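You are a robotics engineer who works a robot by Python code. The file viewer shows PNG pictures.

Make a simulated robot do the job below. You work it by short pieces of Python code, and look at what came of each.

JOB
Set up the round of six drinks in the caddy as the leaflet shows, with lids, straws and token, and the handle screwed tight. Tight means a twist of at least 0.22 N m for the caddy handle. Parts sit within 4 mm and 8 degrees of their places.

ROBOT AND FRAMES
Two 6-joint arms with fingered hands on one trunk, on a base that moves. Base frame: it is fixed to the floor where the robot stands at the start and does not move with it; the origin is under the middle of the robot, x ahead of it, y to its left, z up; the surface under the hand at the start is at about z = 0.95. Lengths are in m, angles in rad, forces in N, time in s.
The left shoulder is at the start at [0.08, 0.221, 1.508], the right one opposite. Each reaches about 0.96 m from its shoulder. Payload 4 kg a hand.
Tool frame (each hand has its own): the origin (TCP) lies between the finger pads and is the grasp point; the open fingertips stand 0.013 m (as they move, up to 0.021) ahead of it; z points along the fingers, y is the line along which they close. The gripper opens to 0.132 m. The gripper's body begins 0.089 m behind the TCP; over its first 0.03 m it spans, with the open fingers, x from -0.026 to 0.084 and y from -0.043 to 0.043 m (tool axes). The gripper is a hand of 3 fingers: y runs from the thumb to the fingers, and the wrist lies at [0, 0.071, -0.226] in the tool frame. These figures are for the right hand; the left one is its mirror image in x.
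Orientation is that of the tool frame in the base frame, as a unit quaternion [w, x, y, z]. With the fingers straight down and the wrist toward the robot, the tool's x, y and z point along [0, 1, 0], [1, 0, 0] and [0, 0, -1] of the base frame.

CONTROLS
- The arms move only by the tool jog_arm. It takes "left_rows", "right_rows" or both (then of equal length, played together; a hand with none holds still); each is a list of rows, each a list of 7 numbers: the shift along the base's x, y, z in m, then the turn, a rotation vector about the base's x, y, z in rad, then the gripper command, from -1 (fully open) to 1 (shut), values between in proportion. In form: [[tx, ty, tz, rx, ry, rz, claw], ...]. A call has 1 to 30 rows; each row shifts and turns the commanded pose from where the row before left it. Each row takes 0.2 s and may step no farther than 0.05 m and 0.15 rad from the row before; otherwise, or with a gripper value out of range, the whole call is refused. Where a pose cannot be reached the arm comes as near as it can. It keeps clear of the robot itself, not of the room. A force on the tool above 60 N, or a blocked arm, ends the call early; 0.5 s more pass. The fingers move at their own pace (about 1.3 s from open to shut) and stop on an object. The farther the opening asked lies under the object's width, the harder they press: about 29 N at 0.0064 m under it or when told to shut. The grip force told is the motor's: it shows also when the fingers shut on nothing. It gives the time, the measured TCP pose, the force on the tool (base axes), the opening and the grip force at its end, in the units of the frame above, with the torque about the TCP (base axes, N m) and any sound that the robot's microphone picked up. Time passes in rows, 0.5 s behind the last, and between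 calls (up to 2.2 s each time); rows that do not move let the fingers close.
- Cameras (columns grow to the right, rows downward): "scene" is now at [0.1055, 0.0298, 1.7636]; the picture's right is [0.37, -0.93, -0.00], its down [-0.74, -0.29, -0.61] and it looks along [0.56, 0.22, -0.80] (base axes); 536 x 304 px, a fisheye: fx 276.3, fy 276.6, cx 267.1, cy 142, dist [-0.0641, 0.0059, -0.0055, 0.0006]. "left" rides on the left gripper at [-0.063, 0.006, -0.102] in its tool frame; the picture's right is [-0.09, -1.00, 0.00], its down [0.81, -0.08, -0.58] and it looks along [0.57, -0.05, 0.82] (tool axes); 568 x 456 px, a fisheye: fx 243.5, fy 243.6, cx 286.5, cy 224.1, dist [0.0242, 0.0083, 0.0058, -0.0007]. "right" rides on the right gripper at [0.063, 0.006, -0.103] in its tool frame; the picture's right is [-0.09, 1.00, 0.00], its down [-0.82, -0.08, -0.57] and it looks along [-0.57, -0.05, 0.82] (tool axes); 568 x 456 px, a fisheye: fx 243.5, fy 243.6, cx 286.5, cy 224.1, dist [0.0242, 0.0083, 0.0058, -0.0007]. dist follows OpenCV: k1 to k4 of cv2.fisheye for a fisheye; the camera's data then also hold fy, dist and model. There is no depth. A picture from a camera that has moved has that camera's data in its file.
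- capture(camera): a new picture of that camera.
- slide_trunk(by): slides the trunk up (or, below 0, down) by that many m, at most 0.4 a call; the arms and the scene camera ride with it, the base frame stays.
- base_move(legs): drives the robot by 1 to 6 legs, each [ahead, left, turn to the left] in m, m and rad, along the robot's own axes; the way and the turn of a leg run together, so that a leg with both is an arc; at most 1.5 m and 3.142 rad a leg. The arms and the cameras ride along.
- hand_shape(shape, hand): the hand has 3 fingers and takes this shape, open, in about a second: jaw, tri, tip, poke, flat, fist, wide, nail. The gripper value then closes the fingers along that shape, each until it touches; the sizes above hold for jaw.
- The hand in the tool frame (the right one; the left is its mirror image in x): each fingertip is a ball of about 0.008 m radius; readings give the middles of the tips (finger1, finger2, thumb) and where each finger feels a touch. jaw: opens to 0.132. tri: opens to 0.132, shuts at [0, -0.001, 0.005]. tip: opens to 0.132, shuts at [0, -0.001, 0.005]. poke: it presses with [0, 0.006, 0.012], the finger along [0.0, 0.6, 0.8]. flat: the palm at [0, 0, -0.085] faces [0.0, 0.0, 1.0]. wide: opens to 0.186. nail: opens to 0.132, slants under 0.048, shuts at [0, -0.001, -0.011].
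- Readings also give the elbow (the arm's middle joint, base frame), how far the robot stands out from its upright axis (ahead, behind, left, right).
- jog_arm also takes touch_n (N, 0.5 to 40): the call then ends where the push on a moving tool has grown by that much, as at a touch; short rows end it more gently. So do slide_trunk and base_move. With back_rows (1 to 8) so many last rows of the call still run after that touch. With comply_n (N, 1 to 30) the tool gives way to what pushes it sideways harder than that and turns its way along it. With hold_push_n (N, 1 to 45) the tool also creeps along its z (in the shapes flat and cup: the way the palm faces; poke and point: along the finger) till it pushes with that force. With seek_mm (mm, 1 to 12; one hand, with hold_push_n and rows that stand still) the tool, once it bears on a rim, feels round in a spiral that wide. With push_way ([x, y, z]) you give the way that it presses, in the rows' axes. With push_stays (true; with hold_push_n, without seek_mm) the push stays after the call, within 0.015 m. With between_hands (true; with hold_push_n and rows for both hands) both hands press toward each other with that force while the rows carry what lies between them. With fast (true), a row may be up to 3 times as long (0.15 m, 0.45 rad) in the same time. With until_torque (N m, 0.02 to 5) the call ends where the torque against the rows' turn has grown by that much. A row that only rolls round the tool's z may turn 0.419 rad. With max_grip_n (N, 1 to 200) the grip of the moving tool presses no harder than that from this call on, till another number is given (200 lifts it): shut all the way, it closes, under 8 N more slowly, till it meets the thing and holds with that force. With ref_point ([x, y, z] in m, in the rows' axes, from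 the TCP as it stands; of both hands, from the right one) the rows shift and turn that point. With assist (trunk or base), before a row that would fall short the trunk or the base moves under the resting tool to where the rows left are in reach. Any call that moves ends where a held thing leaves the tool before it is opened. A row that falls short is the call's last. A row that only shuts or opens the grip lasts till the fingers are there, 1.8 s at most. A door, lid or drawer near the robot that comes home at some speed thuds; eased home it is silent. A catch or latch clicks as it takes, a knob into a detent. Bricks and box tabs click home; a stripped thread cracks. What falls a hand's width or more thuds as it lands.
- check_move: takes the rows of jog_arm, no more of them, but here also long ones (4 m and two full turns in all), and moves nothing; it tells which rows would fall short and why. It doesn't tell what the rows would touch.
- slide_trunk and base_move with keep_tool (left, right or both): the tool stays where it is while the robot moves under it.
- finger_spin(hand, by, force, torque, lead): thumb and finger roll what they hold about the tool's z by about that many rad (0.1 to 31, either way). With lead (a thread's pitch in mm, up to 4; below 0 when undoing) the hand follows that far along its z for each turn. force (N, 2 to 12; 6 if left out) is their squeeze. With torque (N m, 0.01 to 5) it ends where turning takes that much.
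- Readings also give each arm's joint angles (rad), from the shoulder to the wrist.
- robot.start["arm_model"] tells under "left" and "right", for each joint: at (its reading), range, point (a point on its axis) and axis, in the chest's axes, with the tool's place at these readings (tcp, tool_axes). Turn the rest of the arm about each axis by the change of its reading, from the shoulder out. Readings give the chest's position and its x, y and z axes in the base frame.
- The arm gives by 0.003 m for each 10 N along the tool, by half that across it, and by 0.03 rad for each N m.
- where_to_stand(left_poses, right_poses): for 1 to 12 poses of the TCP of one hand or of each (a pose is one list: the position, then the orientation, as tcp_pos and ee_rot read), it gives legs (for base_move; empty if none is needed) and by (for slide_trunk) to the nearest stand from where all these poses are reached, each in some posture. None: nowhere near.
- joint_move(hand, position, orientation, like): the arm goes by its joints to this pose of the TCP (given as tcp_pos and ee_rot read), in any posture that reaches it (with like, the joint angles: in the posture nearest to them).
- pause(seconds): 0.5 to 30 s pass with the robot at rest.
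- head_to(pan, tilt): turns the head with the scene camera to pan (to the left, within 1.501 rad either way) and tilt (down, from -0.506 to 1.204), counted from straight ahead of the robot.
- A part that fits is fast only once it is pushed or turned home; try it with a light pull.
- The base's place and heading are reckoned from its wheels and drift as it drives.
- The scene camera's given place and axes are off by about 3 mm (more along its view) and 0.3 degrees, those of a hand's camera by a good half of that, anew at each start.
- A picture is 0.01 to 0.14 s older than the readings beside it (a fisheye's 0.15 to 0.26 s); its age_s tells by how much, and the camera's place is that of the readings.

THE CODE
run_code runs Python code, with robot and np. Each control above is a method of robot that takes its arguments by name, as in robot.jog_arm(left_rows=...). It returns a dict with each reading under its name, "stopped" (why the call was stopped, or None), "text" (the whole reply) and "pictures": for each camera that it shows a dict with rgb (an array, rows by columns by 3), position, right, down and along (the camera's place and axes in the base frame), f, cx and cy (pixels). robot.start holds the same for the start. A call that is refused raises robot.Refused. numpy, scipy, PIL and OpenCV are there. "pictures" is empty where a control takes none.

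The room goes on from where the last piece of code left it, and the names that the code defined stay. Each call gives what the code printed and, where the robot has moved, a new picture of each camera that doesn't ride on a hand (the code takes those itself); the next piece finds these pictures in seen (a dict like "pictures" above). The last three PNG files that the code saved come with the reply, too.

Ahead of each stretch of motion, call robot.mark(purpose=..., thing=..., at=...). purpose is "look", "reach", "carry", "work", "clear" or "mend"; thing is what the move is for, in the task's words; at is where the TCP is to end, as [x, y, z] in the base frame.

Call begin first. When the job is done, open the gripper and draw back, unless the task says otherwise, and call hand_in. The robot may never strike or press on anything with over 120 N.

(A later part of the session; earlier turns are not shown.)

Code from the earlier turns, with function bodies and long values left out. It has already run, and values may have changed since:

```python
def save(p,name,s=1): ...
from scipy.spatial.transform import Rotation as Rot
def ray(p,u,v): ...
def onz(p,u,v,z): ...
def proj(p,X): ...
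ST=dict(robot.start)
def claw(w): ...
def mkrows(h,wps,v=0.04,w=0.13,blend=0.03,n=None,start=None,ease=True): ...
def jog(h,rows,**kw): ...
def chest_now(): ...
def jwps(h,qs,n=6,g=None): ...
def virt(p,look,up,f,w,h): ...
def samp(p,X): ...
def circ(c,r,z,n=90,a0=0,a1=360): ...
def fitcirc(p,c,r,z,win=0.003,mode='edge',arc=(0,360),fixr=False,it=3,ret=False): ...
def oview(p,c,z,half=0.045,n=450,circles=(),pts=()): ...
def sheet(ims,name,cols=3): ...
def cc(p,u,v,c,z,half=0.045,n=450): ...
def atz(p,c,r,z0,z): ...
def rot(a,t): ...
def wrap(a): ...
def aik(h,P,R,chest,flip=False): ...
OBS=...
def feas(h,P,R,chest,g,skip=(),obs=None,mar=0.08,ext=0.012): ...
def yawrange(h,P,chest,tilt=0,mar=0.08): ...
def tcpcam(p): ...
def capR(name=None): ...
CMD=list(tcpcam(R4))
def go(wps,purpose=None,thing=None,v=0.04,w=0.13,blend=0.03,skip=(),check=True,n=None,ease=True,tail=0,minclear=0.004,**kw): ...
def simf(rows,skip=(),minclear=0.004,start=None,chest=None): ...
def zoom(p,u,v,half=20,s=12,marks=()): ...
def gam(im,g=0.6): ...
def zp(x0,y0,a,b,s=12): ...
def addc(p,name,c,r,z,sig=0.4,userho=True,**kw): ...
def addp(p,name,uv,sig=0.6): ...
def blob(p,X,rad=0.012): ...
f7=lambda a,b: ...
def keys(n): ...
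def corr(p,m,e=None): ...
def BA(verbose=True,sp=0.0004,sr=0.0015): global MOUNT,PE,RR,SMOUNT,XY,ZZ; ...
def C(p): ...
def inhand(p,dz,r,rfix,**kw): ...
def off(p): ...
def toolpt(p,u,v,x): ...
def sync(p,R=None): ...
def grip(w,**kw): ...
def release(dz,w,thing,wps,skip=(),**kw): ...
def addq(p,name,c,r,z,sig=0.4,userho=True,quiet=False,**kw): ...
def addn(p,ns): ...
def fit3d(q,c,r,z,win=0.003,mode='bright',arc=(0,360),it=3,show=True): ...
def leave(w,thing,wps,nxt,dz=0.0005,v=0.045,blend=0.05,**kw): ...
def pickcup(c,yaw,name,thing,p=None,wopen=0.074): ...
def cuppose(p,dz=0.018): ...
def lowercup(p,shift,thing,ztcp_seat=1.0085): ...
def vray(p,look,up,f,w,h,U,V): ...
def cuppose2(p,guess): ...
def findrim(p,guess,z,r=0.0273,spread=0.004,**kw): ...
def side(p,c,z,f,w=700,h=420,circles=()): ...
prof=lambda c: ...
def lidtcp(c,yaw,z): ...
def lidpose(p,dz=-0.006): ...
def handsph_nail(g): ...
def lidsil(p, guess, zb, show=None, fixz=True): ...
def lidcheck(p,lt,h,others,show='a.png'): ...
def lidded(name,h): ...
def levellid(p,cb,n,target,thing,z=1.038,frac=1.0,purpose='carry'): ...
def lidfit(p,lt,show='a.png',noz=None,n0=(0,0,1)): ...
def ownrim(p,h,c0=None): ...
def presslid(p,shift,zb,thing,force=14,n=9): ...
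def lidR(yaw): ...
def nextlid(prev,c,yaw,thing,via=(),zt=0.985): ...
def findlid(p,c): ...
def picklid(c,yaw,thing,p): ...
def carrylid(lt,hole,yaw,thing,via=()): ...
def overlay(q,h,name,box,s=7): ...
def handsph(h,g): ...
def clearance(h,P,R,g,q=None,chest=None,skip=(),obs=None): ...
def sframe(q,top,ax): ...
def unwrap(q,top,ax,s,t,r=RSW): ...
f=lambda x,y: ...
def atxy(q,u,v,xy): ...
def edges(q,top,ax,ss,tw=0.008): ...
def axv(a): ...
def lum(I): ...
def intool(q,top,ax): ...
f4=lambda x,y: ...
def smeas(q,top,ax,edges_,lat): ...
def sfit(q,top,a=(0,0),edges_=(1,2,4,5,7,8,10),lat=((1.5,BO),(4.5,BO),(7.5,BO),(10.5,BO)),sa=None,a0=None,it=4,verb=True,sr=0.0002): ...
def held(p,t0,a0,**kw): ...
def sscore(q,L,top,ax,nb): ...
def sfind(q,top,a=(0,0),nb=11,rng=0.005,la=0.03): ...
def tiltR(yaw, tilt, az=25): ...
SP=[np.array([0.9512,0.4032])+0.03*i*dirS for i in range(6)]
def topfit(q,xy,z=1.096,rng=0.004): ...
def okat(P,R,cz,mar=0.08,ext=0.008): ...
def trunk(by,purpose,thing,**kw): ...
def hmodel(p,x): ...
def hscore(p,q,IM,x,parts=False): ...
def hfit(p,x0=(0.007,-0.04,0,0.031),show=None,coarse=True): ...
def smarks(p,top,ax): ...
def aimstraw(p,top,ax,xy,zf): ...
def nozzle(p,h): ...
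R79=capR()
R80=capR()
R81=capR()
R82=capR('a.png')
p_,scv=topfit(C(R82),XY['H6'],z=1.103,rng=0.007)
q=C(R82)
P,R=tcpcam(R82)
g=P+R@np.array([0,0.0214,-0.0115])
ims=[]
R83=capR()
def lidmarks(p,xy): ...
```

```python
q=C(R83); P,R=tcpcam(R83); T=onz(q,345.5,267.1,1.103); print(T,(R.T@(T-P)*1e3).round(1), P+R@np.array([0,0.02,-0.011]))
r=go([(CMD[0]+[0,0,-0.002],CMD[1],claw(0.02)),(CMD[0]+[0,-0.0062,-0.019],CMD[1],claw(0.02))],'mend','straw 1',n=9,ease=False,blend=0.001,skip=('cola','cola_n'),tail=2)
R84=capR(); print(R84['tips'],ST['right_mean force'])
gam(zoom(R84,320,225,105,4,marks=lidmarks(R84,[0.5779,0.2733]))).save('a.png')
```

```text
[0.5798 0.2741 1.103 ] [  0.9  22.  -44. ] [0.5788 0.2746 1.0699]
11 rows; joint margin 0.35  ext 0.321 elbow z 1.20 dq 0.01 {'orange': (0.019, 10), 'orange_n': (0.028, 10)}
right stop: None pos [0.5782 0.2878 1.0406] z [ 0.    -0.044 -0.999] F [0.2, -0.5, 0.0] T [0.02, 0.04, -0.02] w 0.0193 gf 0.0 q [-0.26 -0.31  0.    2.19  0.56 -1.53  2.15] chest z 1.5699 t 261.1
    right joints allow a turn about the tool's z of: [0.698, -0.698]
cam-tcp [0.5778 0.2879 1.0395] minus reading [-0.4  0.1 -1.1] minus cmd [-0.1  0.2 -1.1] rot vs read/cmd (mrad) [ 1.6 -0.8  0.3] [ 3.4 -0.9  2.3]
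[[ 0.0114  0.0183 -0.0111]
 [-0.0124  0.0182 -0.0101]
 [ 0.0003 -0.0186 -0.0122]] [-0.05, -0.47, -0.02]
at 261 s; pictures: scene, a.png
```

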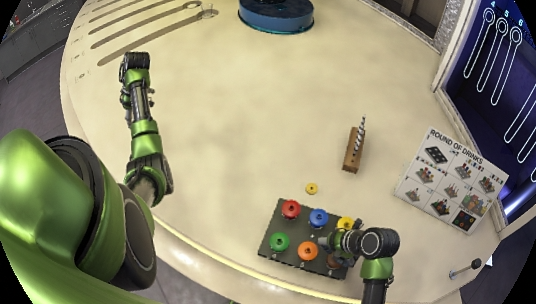

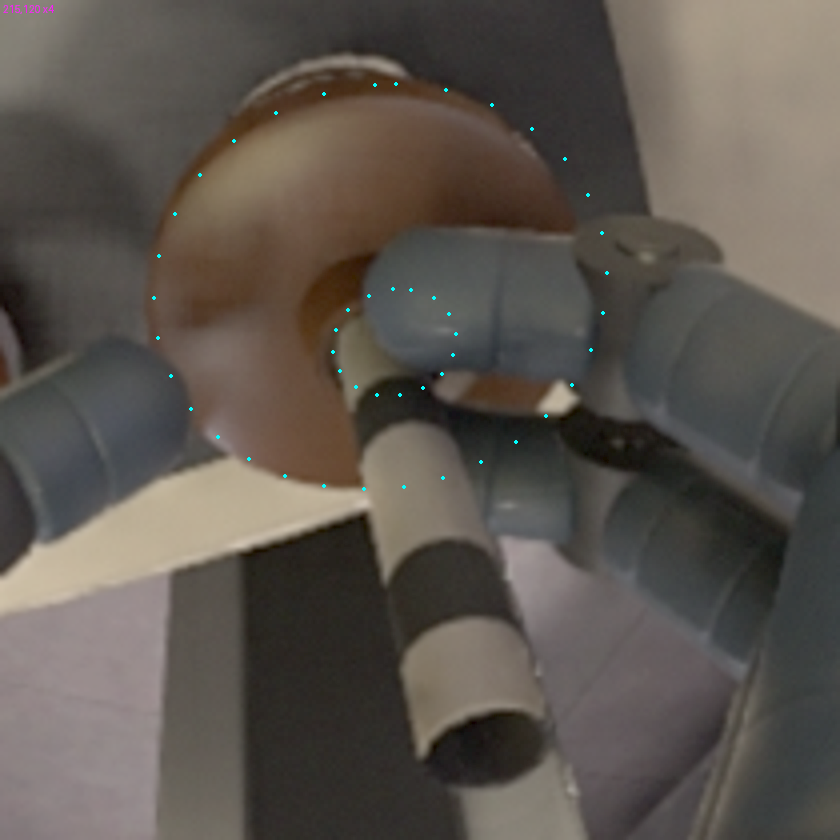

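```python
q=C(R84); T=onz(q,336.3,305.8,1.103); print(T)
OBS['st6']=(0.5785,0.274,0.005,1.104)
def strawR(yaw,tilt=0,az=25): return tiltR(yaw,tilt,az)@Rot.from_rotvec([-0.044,0,0]).as_matrix()
print(strawR(-90)[:,2],CMD[1][:,2])
GS=np.array([0,0.0040,-0.011])
R1_=strawR(-110)
hov=np.r_[SP[1]+[0.0004,-0.0003],1.124]-R1_@GS-[0.001,0,-0.001]
wps=[(CMD[0]+[0,-0.005,0.012],CMD[1],claw(0.022)),(np.r_[CMD[0][0],CMD[0][1]-0.005,1.128],CMD[1],claw(0.022)),(hov+[-0.06,-0.02,0.012],R1_,claw(0.018)),(hov,R1_,claw(0.018))]
rows=mkrows('right',wps,start=tuple(CMD),blend=0.02); print(simf(rows,skip=('cola','cola_n'),minclear=-0.01))
print(okat(hov,R1_,1.57),okat(hov-[0,0,0.058],R1_,1.512),okat(hov+[0,0,0.02],R1_,1.512))
```

```text
[0.5829 0.2749 1.103 ]
[ 0.    -0.044 -0.999] [-0.0002 -0.0457 -0.999 ]
15 rows; joint margin 0.21  ext 0.019 elbow z 1.19 dq 0.22 {'s1': (0.022, 14), 's2': (0.025, 14), 'st6': (0.001, 0)}
True
True True True
at 261 s; pictures: none, as the robot has not moved
```

```python
r=go(wps,'reach','straw 2',blend=0.02,skip=('cola','cola_n'),minclear=-0.01,tail=2)
R85=capR('a.png')
def topin(p,i):
    q=C(p); xy,scv=topfit(q,SP[i]); P,R=tcpcam(p); print('straw',i,xy.round(4),round(scv,2),'in tool',(R.T@(np.r_[xy,1.096]-P)*1e3).round(1)); return xy
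xy=topin(R85,1); topin(R85,2)
```

```text
17 rows; joint margin 0.21  ext 0.019 elbow z 1.19 dq 0.22 {'s1': (0.022, 14), 's2': (0.025, 16), 'st6': (0.001, 0)}
right stop: None pos [0.9797 0.4156 1.1141] z [-0.016 -0.046 -0.999] F [0.3, 0.1, -0.2] T [0.0, 0.0, 0.0] w 0.018 gf 0.0 q [-0.15  0.88  0.    0.75  0.5  -1.2   2.24] chest z 1.5707 t 264.7
    right joints allow a turn about the tool's z of: [0.524, -0.349]
cam-tcp [0.9813 0.4159 1.1127] minus reading [ 1.6  0.3 -1.4] minus cmd [ 0.5  1.9 -1.1] rot vs read/cmd (mrad) [ 0.6  0.5 -1. ] [-3.9  1.7  0.3]
straw 1 [0.9806 0.4096] 0.44 in tool [ 1.5  5.4 17. ]
straw 2 [1.0091 0.4178] 0.47 in tool [ 25.5 -12.1  16.2]
at 265 s; pictures: scene, a.png
```

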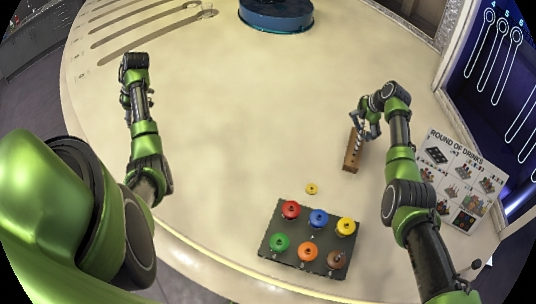

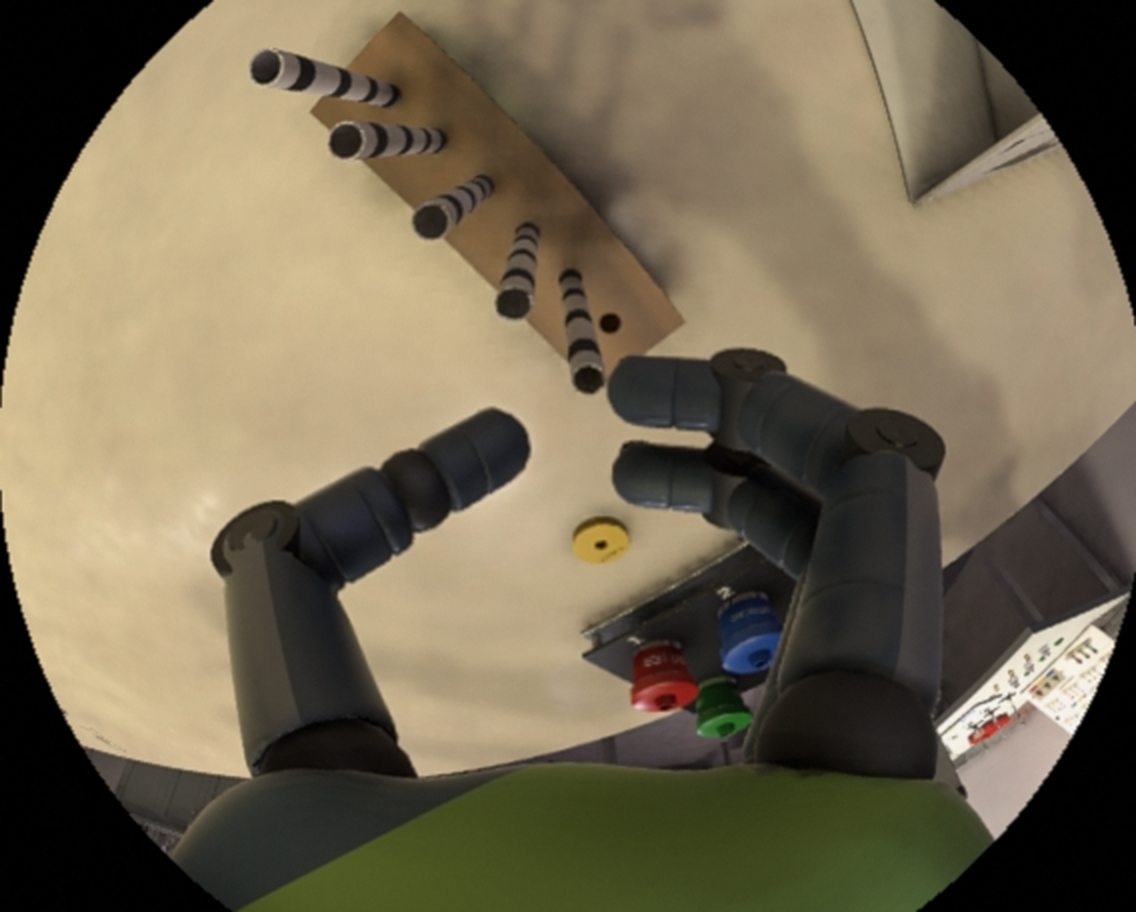

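```python
ZG=1.072
def takestraw(p,i,xy,dtr,name):
    P,R=tcpcam(p); tgt=np.r_[xy,ZG]-R@GS; d=tgt-P; da=d-[0,0,dtr]; print('arm',(da*1e3).round(1))
    wps=[(CMD[0]+da,CMD[1],claw(0.016))]
    if da[2]<-0.03: wps=[(CMD[0]+[d[0],d[1],-0.018],CMD[1],claw(0.018))]+wps
    r=go(wps,'reach',name,v=0.02,blend=0.01,skip=('s%d'%i,),minclear=0.002)
    if r is None or r['stopped']: return None
    if dtr: 
        r=trunk(dtr,'reach',name)
        if r['stopped']: return None
    r=grip(0.0,max_grip_n=2)
    pp=capR(); print(pp['tips']*1e3); return pp
R86=takestraw(R85,1,xy,-0.035,'straw 2'); save(R86,'a.png',2)
```

```text
arm [  0.5  -3.1 -16.9]
3 rows; joint margin 0.62  ext 0.017 elbow z 1.37 dq 0.03 {'s2': (0.012, 2)}
right stop: None pos [0.9811 0.4122 1.0977] z [-0.014 -0.046 -0.999] F [-0.2, 0.1, -0.1] T [0.0, 0.01, 0.01] w 0.0167 gf 0.1 q [-0.15  0.88  0.    0.71  0.51 -1.16  2.21] chest z 1.5707 t 266.7
    right joints allow a turn about the tool's z of: [0.524, -0.349]
right stop: None pos [0.98   0.4114 1.0609] z [-0.014 -0.046 -0.999] F [-0.1, -0.9, -0.2] T [-0.02, 0.0, 0.01] w 0.0167 gf 0.1 q [-0.15  0.88  0.    0.7   0.51 -1.16  2.21] chest z 1.5346 t 267.9
right stop: None pos [0.9805 0.4118 1.0606] z [-0.014 -0.046 -0.999] F [-0.8, 0.0, -0.4] T [0.03, 0.02, -0.02] w 0.0 gf 2.0 q [-0.15  0.88  0.    0.7   0.51 -1.16  2.21] chest z 1.5349 t 269.1
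    right joints allow a turn about the tool's z of: [0.524, -0.349] | right_touch: [[0.0044, 0.0057, -0.0108], [-0.0056, 0.0071, -0.0102], [0.0006, 0.0011, -0.0121]]
cam-tcp [0.9797 0.4121 1.0615] minus reading [-0.8  0.3  0.9] minus cmd [-1.5  1.1 -0.4] rot vs read/cmd (mrad) [ 0.1 -0.  -0. ] [-4.7 -0.8  1.4]
[[ 12.5   5.5 -12. ]
 [-12.2   8.3 -11. ]
 [ -0.6  -7.4 -11.8]]
at 269 s; pictures: scene, a.png
```

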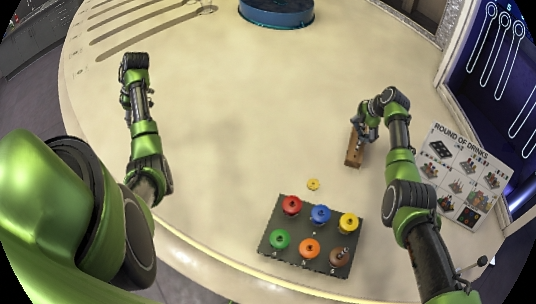

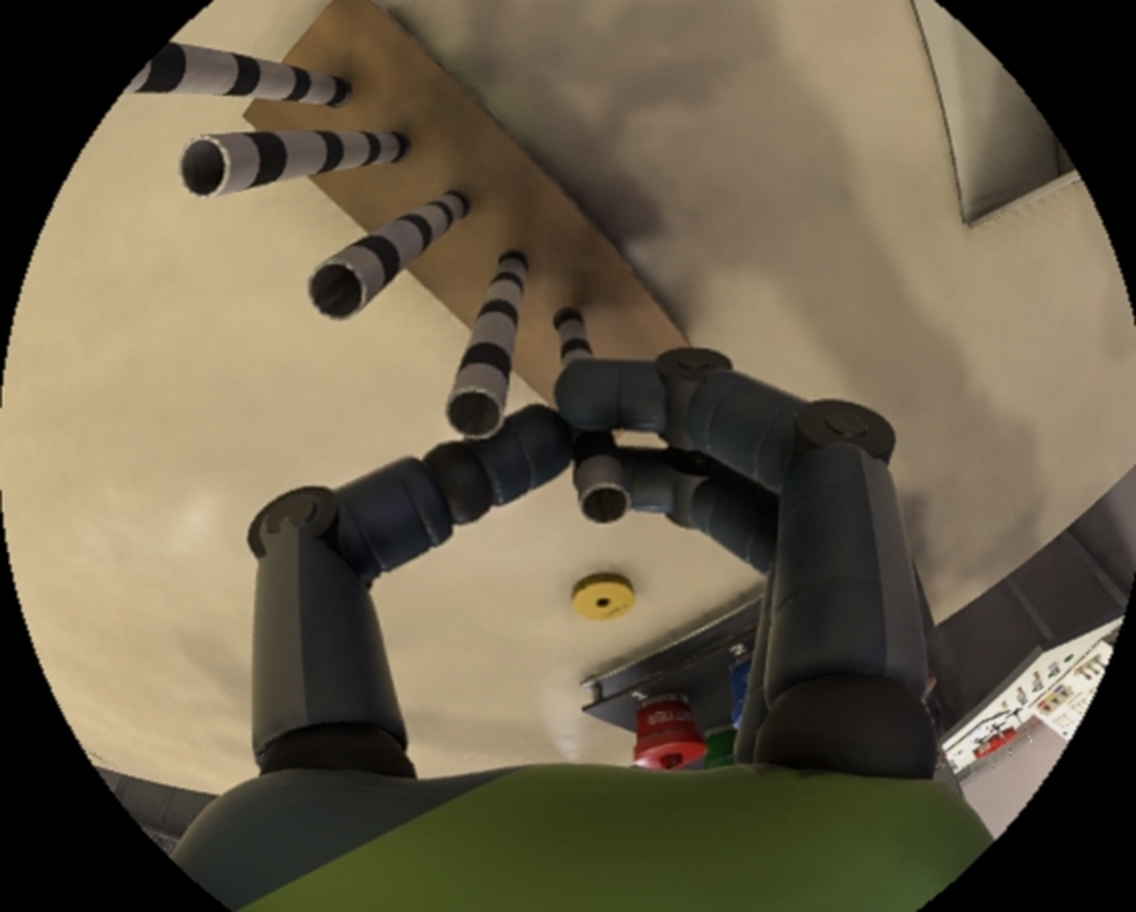

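```python
GH=np.array([0,0.0071,-0.011])
def carrystraw(i,h,yaw,name,Lf=0.116,lift=0.05,x0=(0.007,-0.045,0,0.024),via=()):
    Rh=strawR(yaw); tgt=np.r_[XY['H%d'%h],1.049+Lf]-Rh@GH-[0.0007,0,-0.001]
    P0=CMD[0]; R0=CMD[1]; u=(tgt-P0); u[2]=0; u/=np.linalg.norm(u); sh=-0.0025*R0[:,1]*[1,1,0]
    wps=[(P0+sh+[0,0,0.012],R0,1.0),(P0+sh+[0,0,lift],R0,1.0),(np.r_[(P0+0.09*u)[:2],tgt[2]+0.004],Rot.from_rotvec(0.5*Rot.from_matrix(Rh@R0.T).as_rotvec()).as_matrix()@R0,1.0),*via,(tgt-0.05*u+[0,0,0.008],Rh,1.0),(tgt,Rh,1.0)]
    r=go(wps,'carry',name,blend=0.012,skip=('s%d'%i,),tail=3,minclear=0.003)
    if r is None: return None
    OBS.pop('s%d'%i,None)
    p=capR(); x,top,ax=hfit(p,x0); nz=nozzle(p,h)
    gam(zoom(p,296,195,75,6,marks=np.r_[smarks(p,top,ax),lidmarks(p,nz)])).save('a.png')
    return p,x,top,ax,nz
o=carrystraw(1,5,-95,'straw 2')
if o: R87,x,top,ax,nz=o; save(R87,'b.png',2)
```

```text
17 rows; joint margin 0.14 (13, array([-0.57, -0.04,  2.42,  0.4 , -1.83,  2.69])) ext 0.021 elbow z 1.16 dq 0.25 {'s2': (0.009, 0)}
right stop: None pos [0.5522 0.3712 1.1556] z [-0.006 -0.046 -0.999] F [-0.3, 0.7, -0.9] T [0.02, -0.03, 0.01] w 0.0 gf 2.3 q [-0.57 -0.04  0.    2.43  0.4  -1.83  2.69] chest z 1.5349 t 273.5
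    right joints allow a turn about the tool's z of: [0.349, -0.349] | right_touch: [[0.005, 0.0056, -0.012], [-0.0061, 0.0082, -0.011], [0.0007, 0.0017, -0.0111]]
cam-tcp [0.5514 0.3702 1.1544] minus reading [-0.8 -1.  -1.2] minus cmd [-0.9  1.  -0.3] rot vs read/cmd (mrad) [-0.1  1.2 -1.4] [-2.   3.5  1.8]
held: y0 7.4 mm, tilt y -6.09 x 0.61 deg, top 22.6 mm above tips [3.61 0.8  0.6 ] foot [0.5523 0.3703 1.0486] axis [ 0.012  0.059 -0.998]
nozzle 5 [0.5515 0.3634] 0.0078 res 0.00006 [-0.8  0.8]
at 274 s; pictures: scene, a.png, b.png
```

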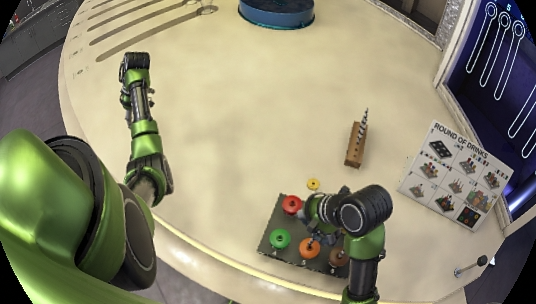

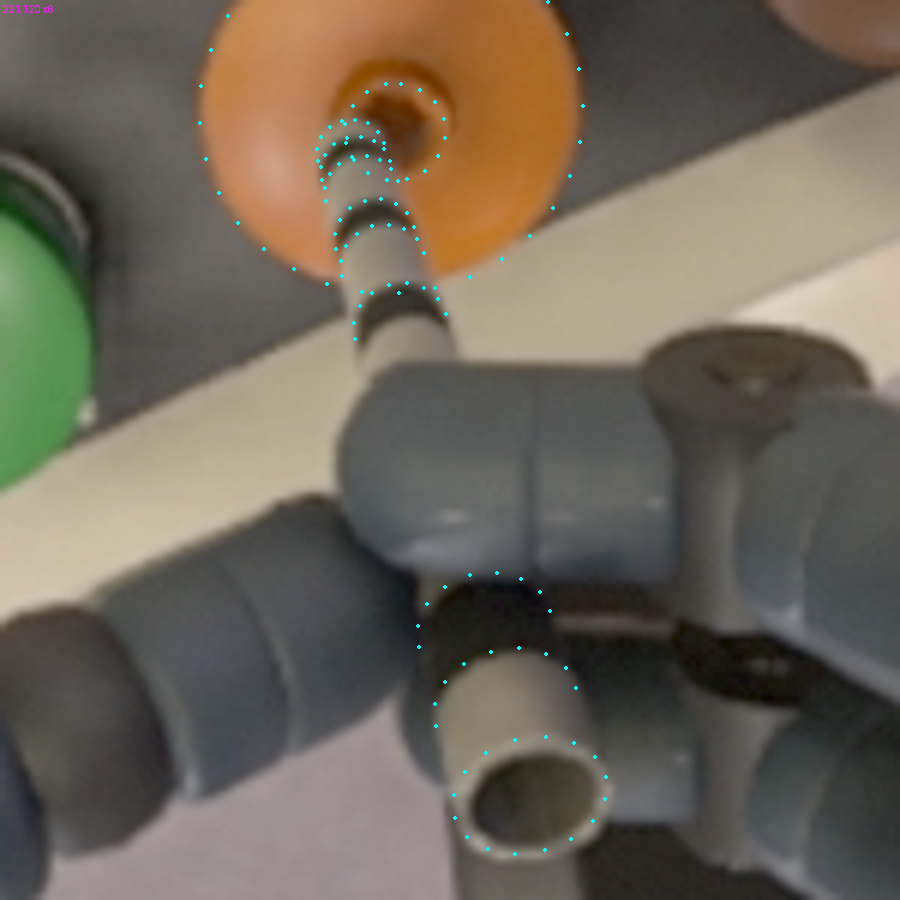

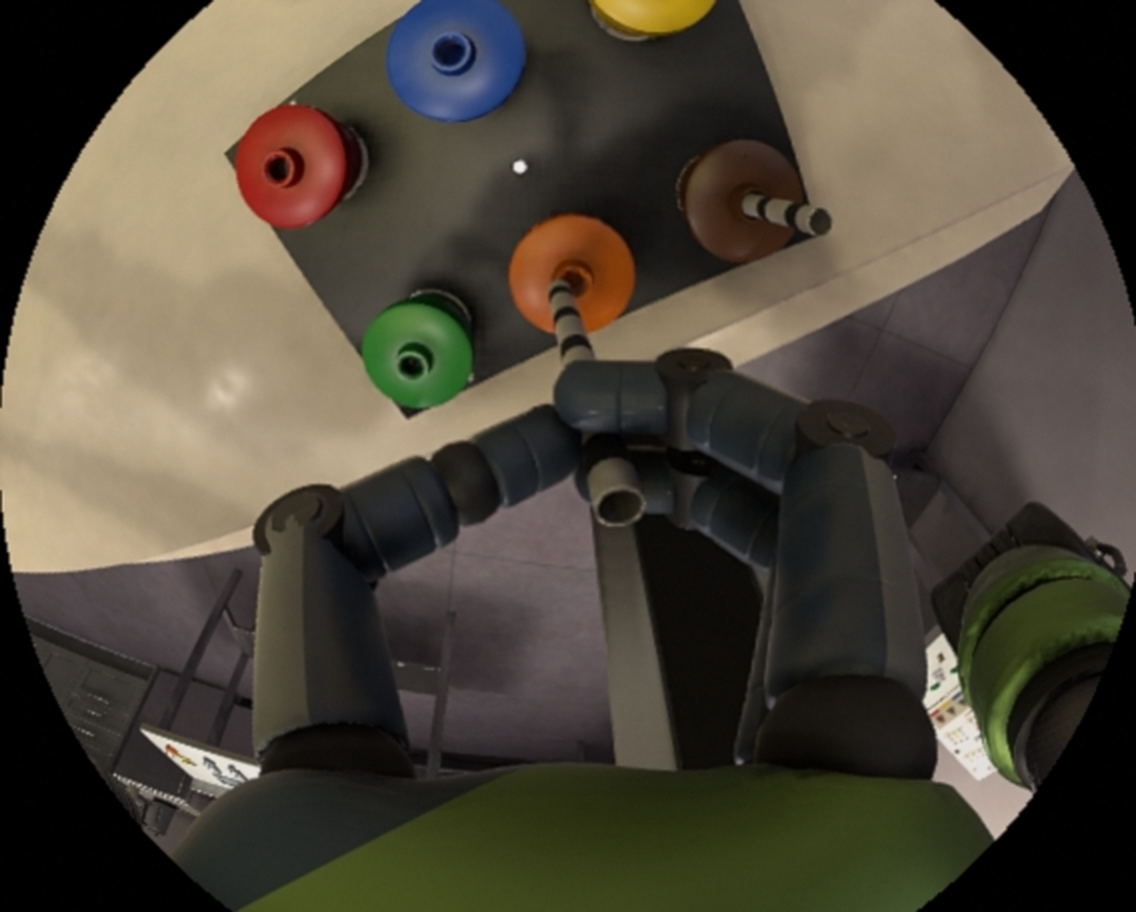

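```python
def topz(p,z0=1.103): return None
def enter(p,x,top,ax,nz,h,name,zin=1.015):
    Pn,Rn=aimstraw(p,top,ax,nz,1.0445); sk=(NMH[h],NMH[h]+'_n')
    rows=mkrows('right',[(Pn,Rn,1.0)],start=tuple(CMD),n=2,ease=False)+[[0,0,0,0,0,0,1.0]]
    dz=1.0445-zin; st=[0.003,0.004,0.004]; st+=[(dz-sum(st))/2]*2
    rows+=[[0,0,-s,0,0,0,1.0] for s in st]+[[0,0,0,0,0,0,1.0]]
    if not simf(rows,sk,0.003): print('NOT RUN'); return None
    robot.mark(purpose='carry',thing=name,at=[float(v) for v in Pn-[0,0,dz]])
    r=jog('right',rows); CMD[0]=Pn-[0,0,dz]; CMD[1]=Rn
    p2=capR(); x2,top,ax=hfit(p2,x); print('slid %.1f mm'%((x2[3]-x[3])*1e3))
    gam(zoom(p2,296,195,85,5,marks=np.r_[smarks(p2,top,ax),lidmarks(p2,nz)])).save('a.png')
    return p2,x2,top,ax
NMH={1:'red',2:'blue',3:'yellow',4:'green',5:'orange',6:'cola'}
# first straw as seen from here
q=C(R87); n6=nozzle(R87,6); p6,s6=topfit(q,[0.579,0.274],z=1.103,rng=0.008); print('straw in cola: top',p6,s6)
o=enter(R87,x,top,ax,nz,5,'straw 2')
if o: R88,x,top,ax=o
```

```text
nozzle 6 [0.5774 0.274 ] 0.0068 res 0.00019 [-0.1 -0.3]
straw in cola: top [0.5801 0.277 ] 0.46434408201710775
9 rows; joint margin 0.13 (1, array([-0.58, -0.01,  2.39,  0.37, -1.87,  2.69])) ext 0.371 elbow z 1.16 dq 0.03 {}
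right stop: None pos [0.5524 0.3712 1.1214] z [-0.018 -0.101 -0.995] F [0.3, 1.0, 0.5] T [0.0, -0.01, 0.03] w 0.0 gf 1.8 q [-0.59 -0.07  0.    2.35  0.36 -1.78  2.66] chest z 1.5349 t 275.5
    right joints allow a turn about the tool's z of: [0.349, -0.524] | right_touch: [[0.0045, 0.0061, -0.0115], [-0.0053, 0.0078, -0.0112], [0.0002, 0.0015, -0.0121]]
cam-tcp [0.5528 0.3694 1.1206] minus reading [ 0.4 -1.8 -0.8] minus cmd [ 0.   0.9 -0.3] rot vs read/cmd (mrad) [ 0.8  0.4 -0.4] [2.1 2.8 2.5]
held: y0 7.5 mm, tilt y -5.35 x 0.07 deg, top 22.9 mm above tips [2.89 0.8  0.6 ] foot [0.5513 0.3621 1.0151] axis [-0.01  -0.008 -1.   ]
slid 0.2 mm
at 276 s; pictures: scene, a.png
```

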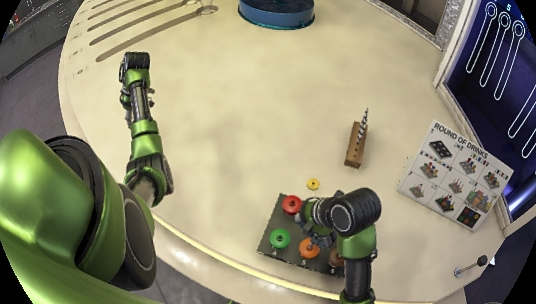

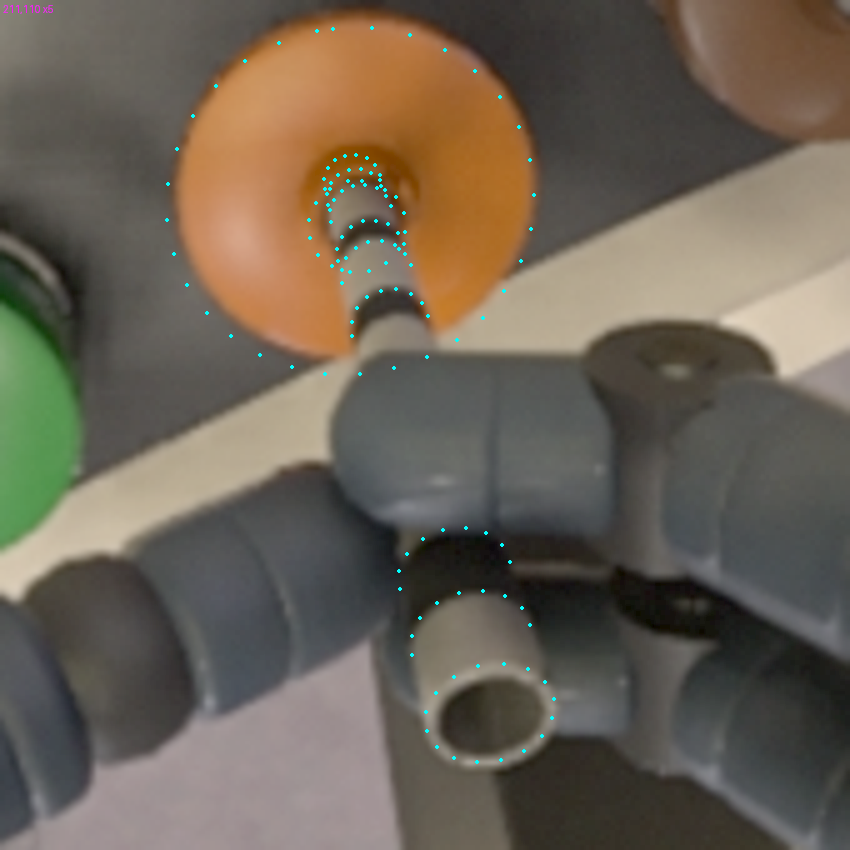

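```python
q=C(R88); print(fitcirc(q,nz,0.0303,1.031,win=0.004,mode='chroma',it=4), fitcirc(C(R87),nz,0.0303,1.031,win=0.004,mode='chroma',it=4))
for h in (2,4,1): nozzle(R88,h); nozzle(R87,h)
print(top+ax*(top[2]-1.04), top+ax*x[3])
```

```text
(array([0.5539, 0.362 ]), np.float64(0.03021112757059856), np.float64(0.000243541999766771)) (array([0.5526, 0.3633]), np.float64(0.03076233027405965), np.float64(0.00023923016280392312))
nozzle 2 [0.6638 0.3922] 0.0075 res 0.00003 [-0.7 -1. ]
nozzle 2 [0.664  0.3939] 0.0076 res 0.00002 [-0.5  0.6]
nozzle 4 [0.5291 0.449 ] 0.0077 res 0.00008 [ 0.4 -2.6]
nozzle 4 [0.5277 0.4506] 0.0078 res 0.00003 [-1.1 -1. ]
nozzle 1 [0.6392 0.483 ] 0.0075 res 0.00023 [-1.   0.8]
nozzle 1 [0.6396 0.4824] 0.0077 res 0.00003 [-0.6  0.2]
[0.5515 0.3623 1.04  ] [0.5524 0.363  1.1323]
at 276 s; pictures: none, as the robot has not moved
```

```python
def seat(p,x,top,ax,h,name,dxy=(0,0),slide=0.024,lat=0.0075):
    foot=top+0.14*ax; dz=foot[2]-0.9625; ey=CMD[1][:,1]*[1,1,0]; ey/=np.linalg.norm(ey); sk=(NMH[h],NMH[h]+'_n')
    D=lambda v,w:[float(v[0]),float(v[1]),float(v[2]),0,0,0,claw(w)]
    c=np.r_[dxy,0]; Z=np.array([0,0,-1.])
    rows=[D(c+0.2*dz*Z,0),D(-0.0045*ey+0.27*dz*Z,0.004),D(-0.002*ey+0.27*dz*Z,0.008),D(0.17*dz*Z,0.008),D(0.09*dz*Z+0.001*Z,0.008)]
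    rows+=[D((slide*Z+lat*ey)/8,0.008)]*8+[D(0*Z,0.008)]
    if not simf(rows,sk,0.003): print('NOT RUN'); return None
    tot=np.sum([r_[:3] for r_ in rows],0)
    robot.mark(purpose='carry',thing=name,at=[float(v) for v in CMD[0]+tot])
    r=jog('right',rows); CMD[0]=CMD[0]+tot
    p2=capR(); print(p2['tips']*1e3)
    gam(zoom(p2,310,225,105,4,marks=lidmarks(p2,XY['H%d'%h]))).save('a.png')
    return p2
R89=seat(R88,x,top,ax,5,'straw 2',dxy=(0.0004,-0.0009))
```

```text
14 rows; joint margin 0.24  ext 0.325 elbow z 1.16 dq 0.05 {'green': (0.027, 12)}
right stop: None pos [0.5511 0.3701 1.0429] z [-0.018 -0.099 -0.995] F [-0.5, 0.0, 1.0] T [-0.01, -0.01, -0.02] w 0.0078 gf 0.0 q [-0.59 -0.18  0.    2.2   0.35 -1.53  2.57] chest z 1.5349 t 278.7
    right joints allow a turn about the tool's z of: [0.349, -0.873]
cam-tcp [0.5529 0.367  1.0426] minus reading [ 1.8 -3.1 -0.3] minus cmd [-0.2  0.4 -0.7] rot vs read/cmd (mrad) [-0.7 -0.8 -0.2] [2.6 1.6 2.6]
[[ 12.2  12.9  -9.6]
 [-11.4  12.4 -11.3]
 [  0.2 -13.3 -12.1]]
at 279 s; pictures: scene, a.png
```

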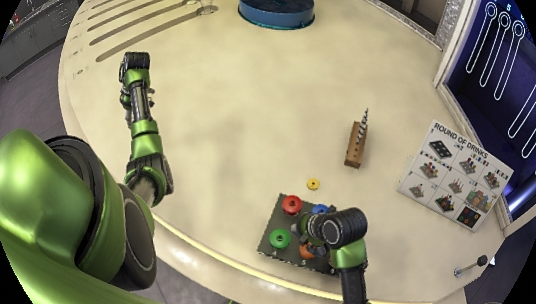

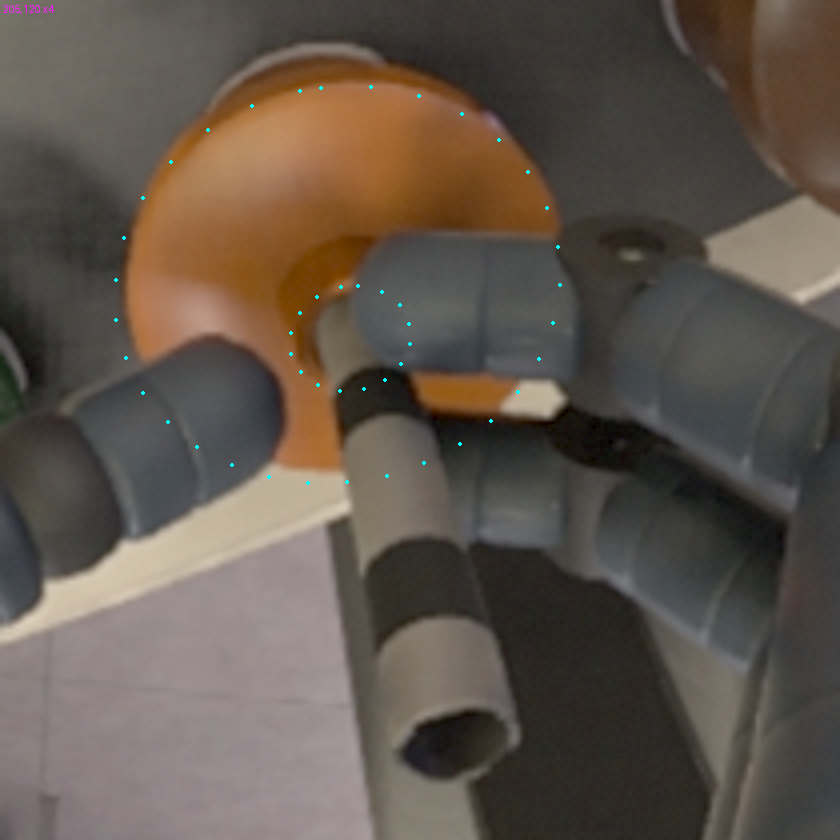

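```python
def nextstraw(h,i,Rp,name,zh=1.124,via=()):
    OBS['st%d'%h]=(XY['H%d'%h][0],XY['H%d'%h][1],0.005,1.104)
    ey=CMD[1][:,1]*[1,1,0]; ey/=np.linalg.norm(ey); P0=CMD[0]+0.001*ey
    hov=np.r_[SP[i],ZG]-Rp@GS-Rp[:,2]*(zh-ZG)/abs(Rp[2,2])-[0.0005,0.001,-0.001]
    u=hov-P0; u[2]=0; u/=np.linalg.norm(u)
    wps=[(P0+[0,0,0.008],CMD[1],claw(0.022)),(np.r_[P0[:2],1.130],CMD[1],claw(0.022)),*via,(hov-0.06*u+[0,0,0.012],Rp,claw(0.018)),(hov,Rp,claw(0.018))]
    sk=(NMH[h],NMH[h]+'_n')
    rows=mkrows('right',wps,start=tuple(CMD),blend=0.02)
    r=go(wps,'reach',name,blend=0.02,skip=sk,minclear=-0.003,tail=2)
    if r is None: return None
    p=capR('a.png'); return p,topin(p,i)
Rp=tiltR(-120,2)
print([okat(np.r_[SP[2],z]-Rp@GS,Rp,1.50) for z in (1.072,1.1,1.13)])
o=nextstraw(5,2,Rp,'straw 3')
if o: R90,xy=o
```

```text
[np.True_, np.True_, np.True_]
17 rows; joint margin 0.20  ext 0.023 elbow z 1.16 dq 0.21 {'s2': (0.022, 14), 's3': (0.024, 14), 'st6': (0.029, 0), 'st5': (0.005, 0)}
right stop: None pos [1.008  0.4219 1.1135] z [ 0.029  0.015 -0.999] F [0.5, -0.1, 0.3] T [0.03, -0.02, 0.0] w 0.0192 gf 0.0 q [-0.14  0.91  0.    0.79  0.46 -1.12  2.4 ] chest z 1.535 t 282.4
    right joints allow a turn about the tool's z of: [0.349, -0.524]
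cam-tcp [1.0089 0.4222 1.1111] minus reading [ 0.9  0.3 -2.4] minus cmd [-0.4  1.5 -3. ] rot vs read/cmd (mrad) [ 0.  -1.8 -0. ] [0.3 0.9 3.5]
straw 2 [1.0084 0.4175] 0.47 in tool [ 1.6  4.7 15. ]
at 282 s; pictures: scene, a.png
```

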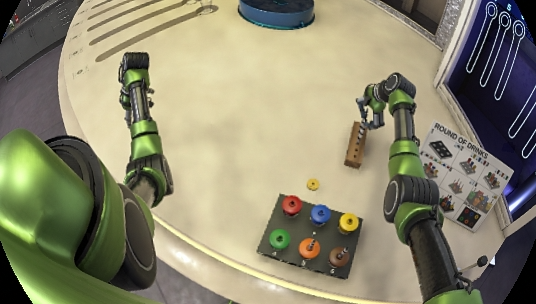

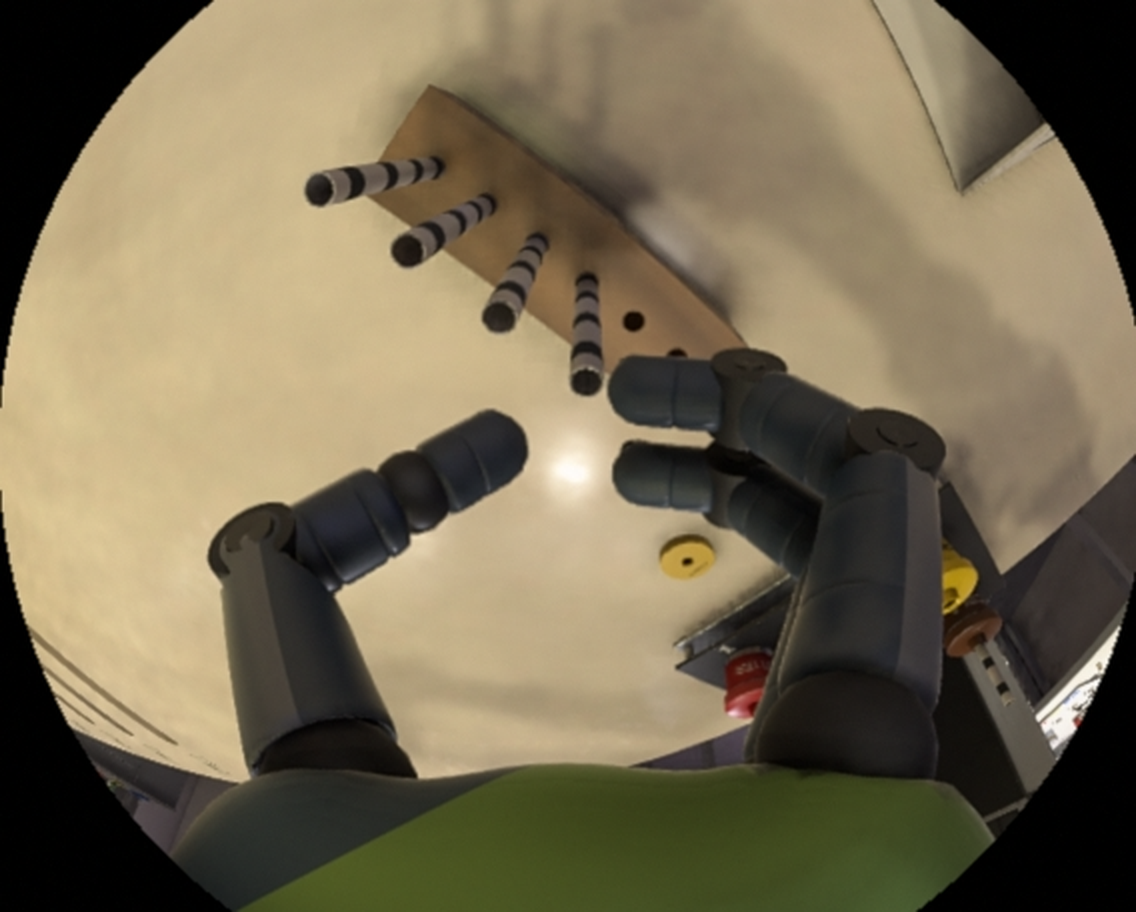

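```python
R91=takestraw(R90,2,xy,-0.03,'straw 3')
def three(): 
    t=ST.get('right_touch'); print('touch',t); return t is not None and all(isinstance(k,(list,tuple)) for k in t)
if R91 is not None and three():
    o=carrystraw(2,4,-90,'straw 3')
    if o: R92,x,top,ax,nz=o; save(R92,'b.png',2)
else: save(R91,'a.png',2)
```

```text
arm [  1.8  -1.1 -20. ]
3 rows; joint margin 0.62  ext 0.018 elbow z 1.34 dq 0.04 {'s3': (0.009, 2)}
right stop: None pos [1.0095 0.424  1.0939] z [ 0.029  0.017 -0.999] F [-0.8, -0.3, -0.7] T [0.01, -0.01, 0.01] w 0.0174 gf 0.0 q [-0.14  0.92  0.    0.72  0.47 -1.06  2.36] chest z 1.535 t 284.1
    right joints allow a turn about the tool's z of: [0.349, -0.349]
right stop: None pos [1.0099 0.4223 1.065 ] z [ 0.029  0.017 -0.999] F [-0.4, 0.5, -0.1] T [-0.01, 0.01, -0.02] w 0.0174 gf 0.1 q [-0.14  0.92  0.    0.71  0.48 -1.06  2.36] chest z 1.5071 t 285.2
right stop: None pos [1.0103 0.4225 1.0646] z [ 0.029  0.015 -0.999] F [-0.3, 1.0, 0.1] T [0.02, 0.01, -0.02] w 0.0 gf 1.6 q [-0.14  0.92  0.    0.71  0.48 -1.05  2.36] chest z 1.5071 t 286.6
    right joints allow a turn about the tool's z of: [0.349, -0.349] | right_touch: [[0.005, 0.0058, -0.0109], [-0.0046, 0.0063, -0.0107], [-0.0004, -0.0001, -0.0129]]
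cam-tcp [1.0109 0.4209 1.063 ] minus reading [ 0.6 -1.6 -1.6] minus cmd [-0.2  1.3 -1.1] rot vs read/cmd (mrad) [ 0.3 -0.6  0.1] [0.5 2.2 3.7]
[[ 12.3   5.2 -11.2]
 [-12.2   5.4 -11. ]
 [ -0.3  -8.  -11.5]]
touch [[0.005, 0.0058, -0.0109], [-0.0046, 0.0063, -0.0107], [-0.0004, -0.0001, -0.0129]]
19 rows; joint margin 0.13 (13, array([-0.69,  0.21,  2.24,  0.39, -1.88,  2.74])) ext 0.021 elbow z 1.14 dq 0.21 {'s3': (0.006, 0), 's4': (0.028, 0)}
right stop: None pos [0.5264 0.4605 1.1547] z [ 0.    -0.046 -0.999] F [-0.5, -0.1, -0.5] T [0.04, -0.02, 0.0] w 0.0 gf 1.9 q [-0.79  0.16  0.    2.3   0.33 -1.86  2.8 ] chest z 1.5073 t 291.1
    right joints allow a turn about the tool's z of: [0.175, -0.349] | right_touch: [[0.0046, 0.0047, -0.0108], [-0.0052, 0.004, -0.0109], [0.0006, -0.0001, -0.0121]]
cam-tcp [0.5277 0.4588 1.155 ] minus reading [ 1.3 -1.7  0.3] minus cmd [-0.4  0.7  0.3] rot vs read/cmd (mrad) [ 0.5 -0.4 -0.5] [-1.4 -0.3  1.5]
held: y0 5.5 mm, tilt y -0.89 x -0.27 deg, top 20.7 mm above tips [3.36 0.78 0.6 ] foot [0.5272 0.4503 1.047 ] axis [-0.004 -0.03  -1.   ]
nozzle 4 [0.5292 0.4524] 0.007 res 0.00023 [0.4 0.8]
at 291 s; pictures: scene, a.png, b.png
```

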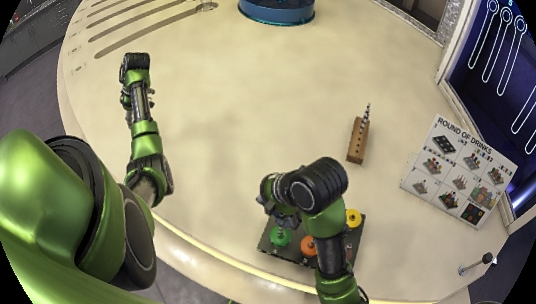

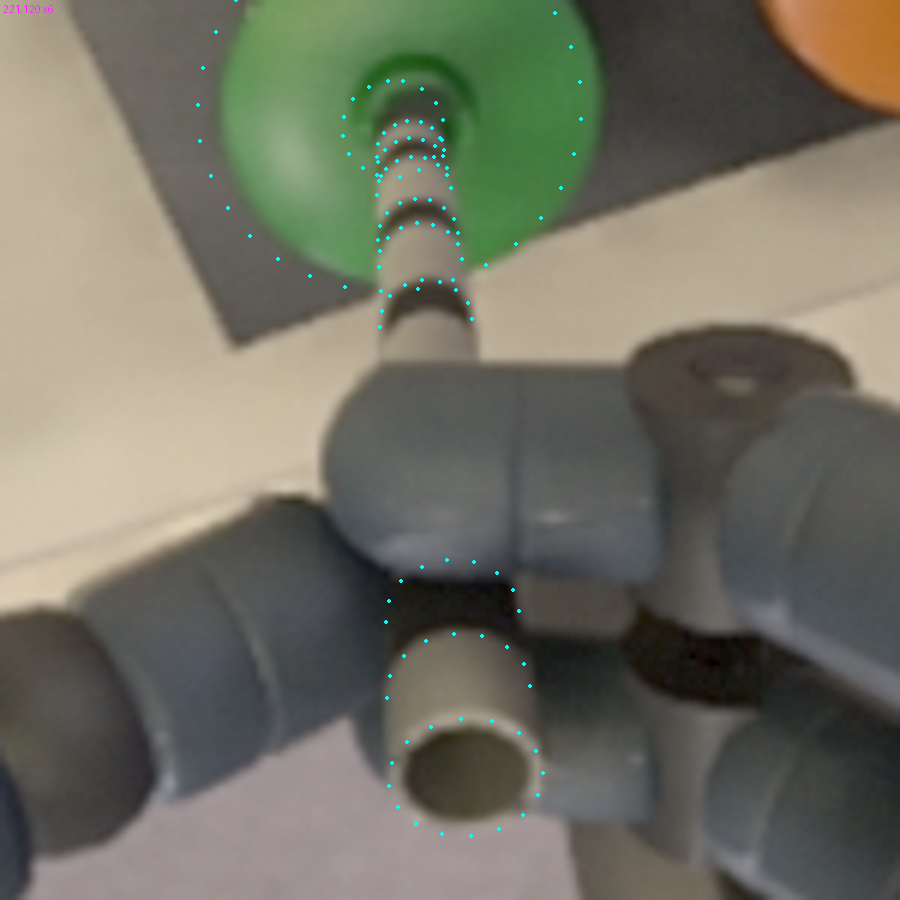

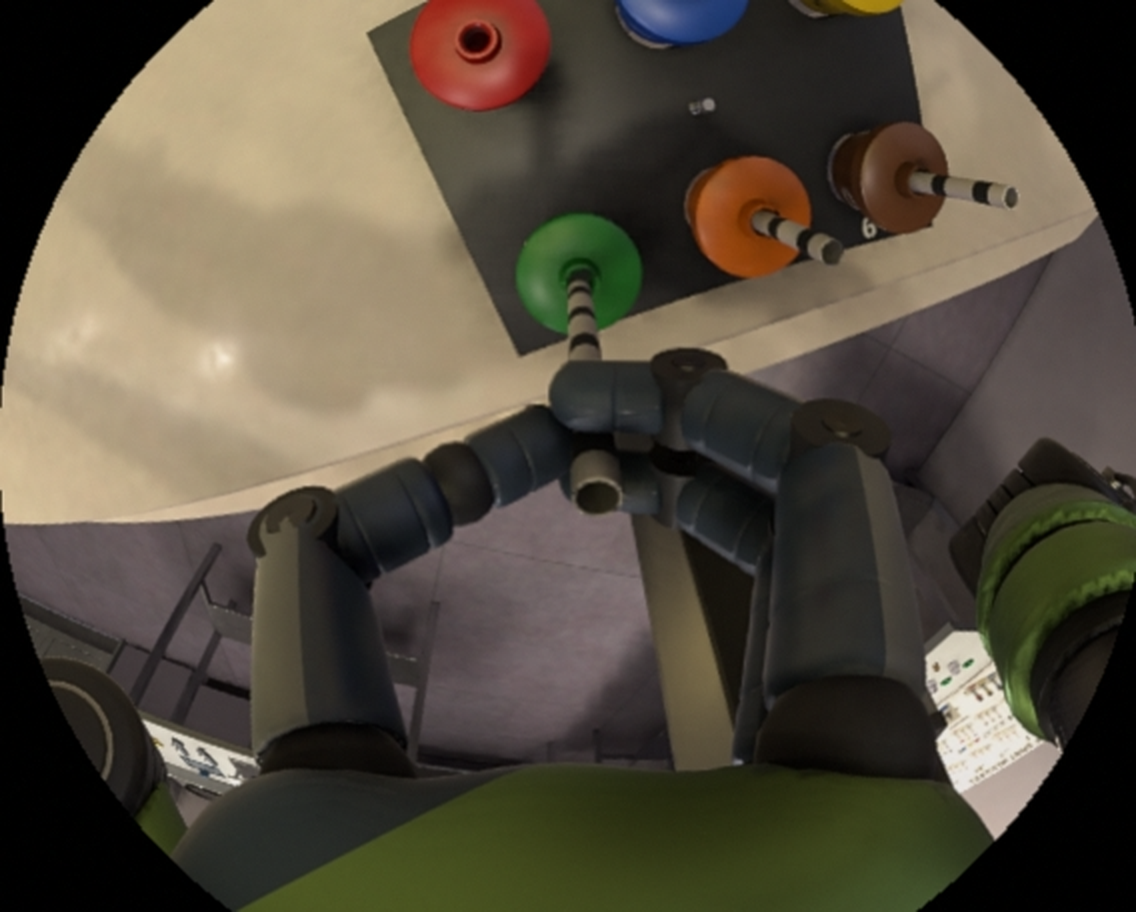

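```python
def nozzle(p,h):
    q=C(p); best=None
    for d in ([0,0],[0.003,0],[-0.003,0],[0,0.003],[0,-0.003]):
        f=fitcirc(q,XY['H%d'%h]+d,0.0303,1.031,win=0.004,mode='chroma',it=4)
        if abs(f[1]-0.0304)<0.0012 and (best is None or f[2]<best[2]): best=f
    v=q['position'][:2]-best[0]; c=best[0]-0.0011*v/np.linalg.norm(v)
    a=fitcirc(q,c,0.0077,1.040,win=0.0008,mode='bright')
    good=abs(a[1]-0.0077)<0.0003 and np.linalg.norm(a[0]-c)<0.0012
    o=(a[0]+c)/2 if good else c
    print('nozzle',h,'by outline',c.round(4),'r %.4f res %.5f'%best[1:3],'by ring',a[0].round(4),round(a[1],4),'->',o.round(4),((o-XY['H%d'%h])*1e3).round(1)); return o
nz=nozzle(R92,4)
gam(zoom(R92,292,145,40,10,marks=np.r_[smarks(R92,top,ax),lidmarks(R92,nz)])).save('a.png')
```

```text
nozzle 4 by outline [0.529  0.4487] r 0.0305 res 0.00016 by ring [0.5289 0.4487] 0.0077 -> [0.529  0.4487] [ 0.2 -2.9]
at 291 s; pictures: a.png
```

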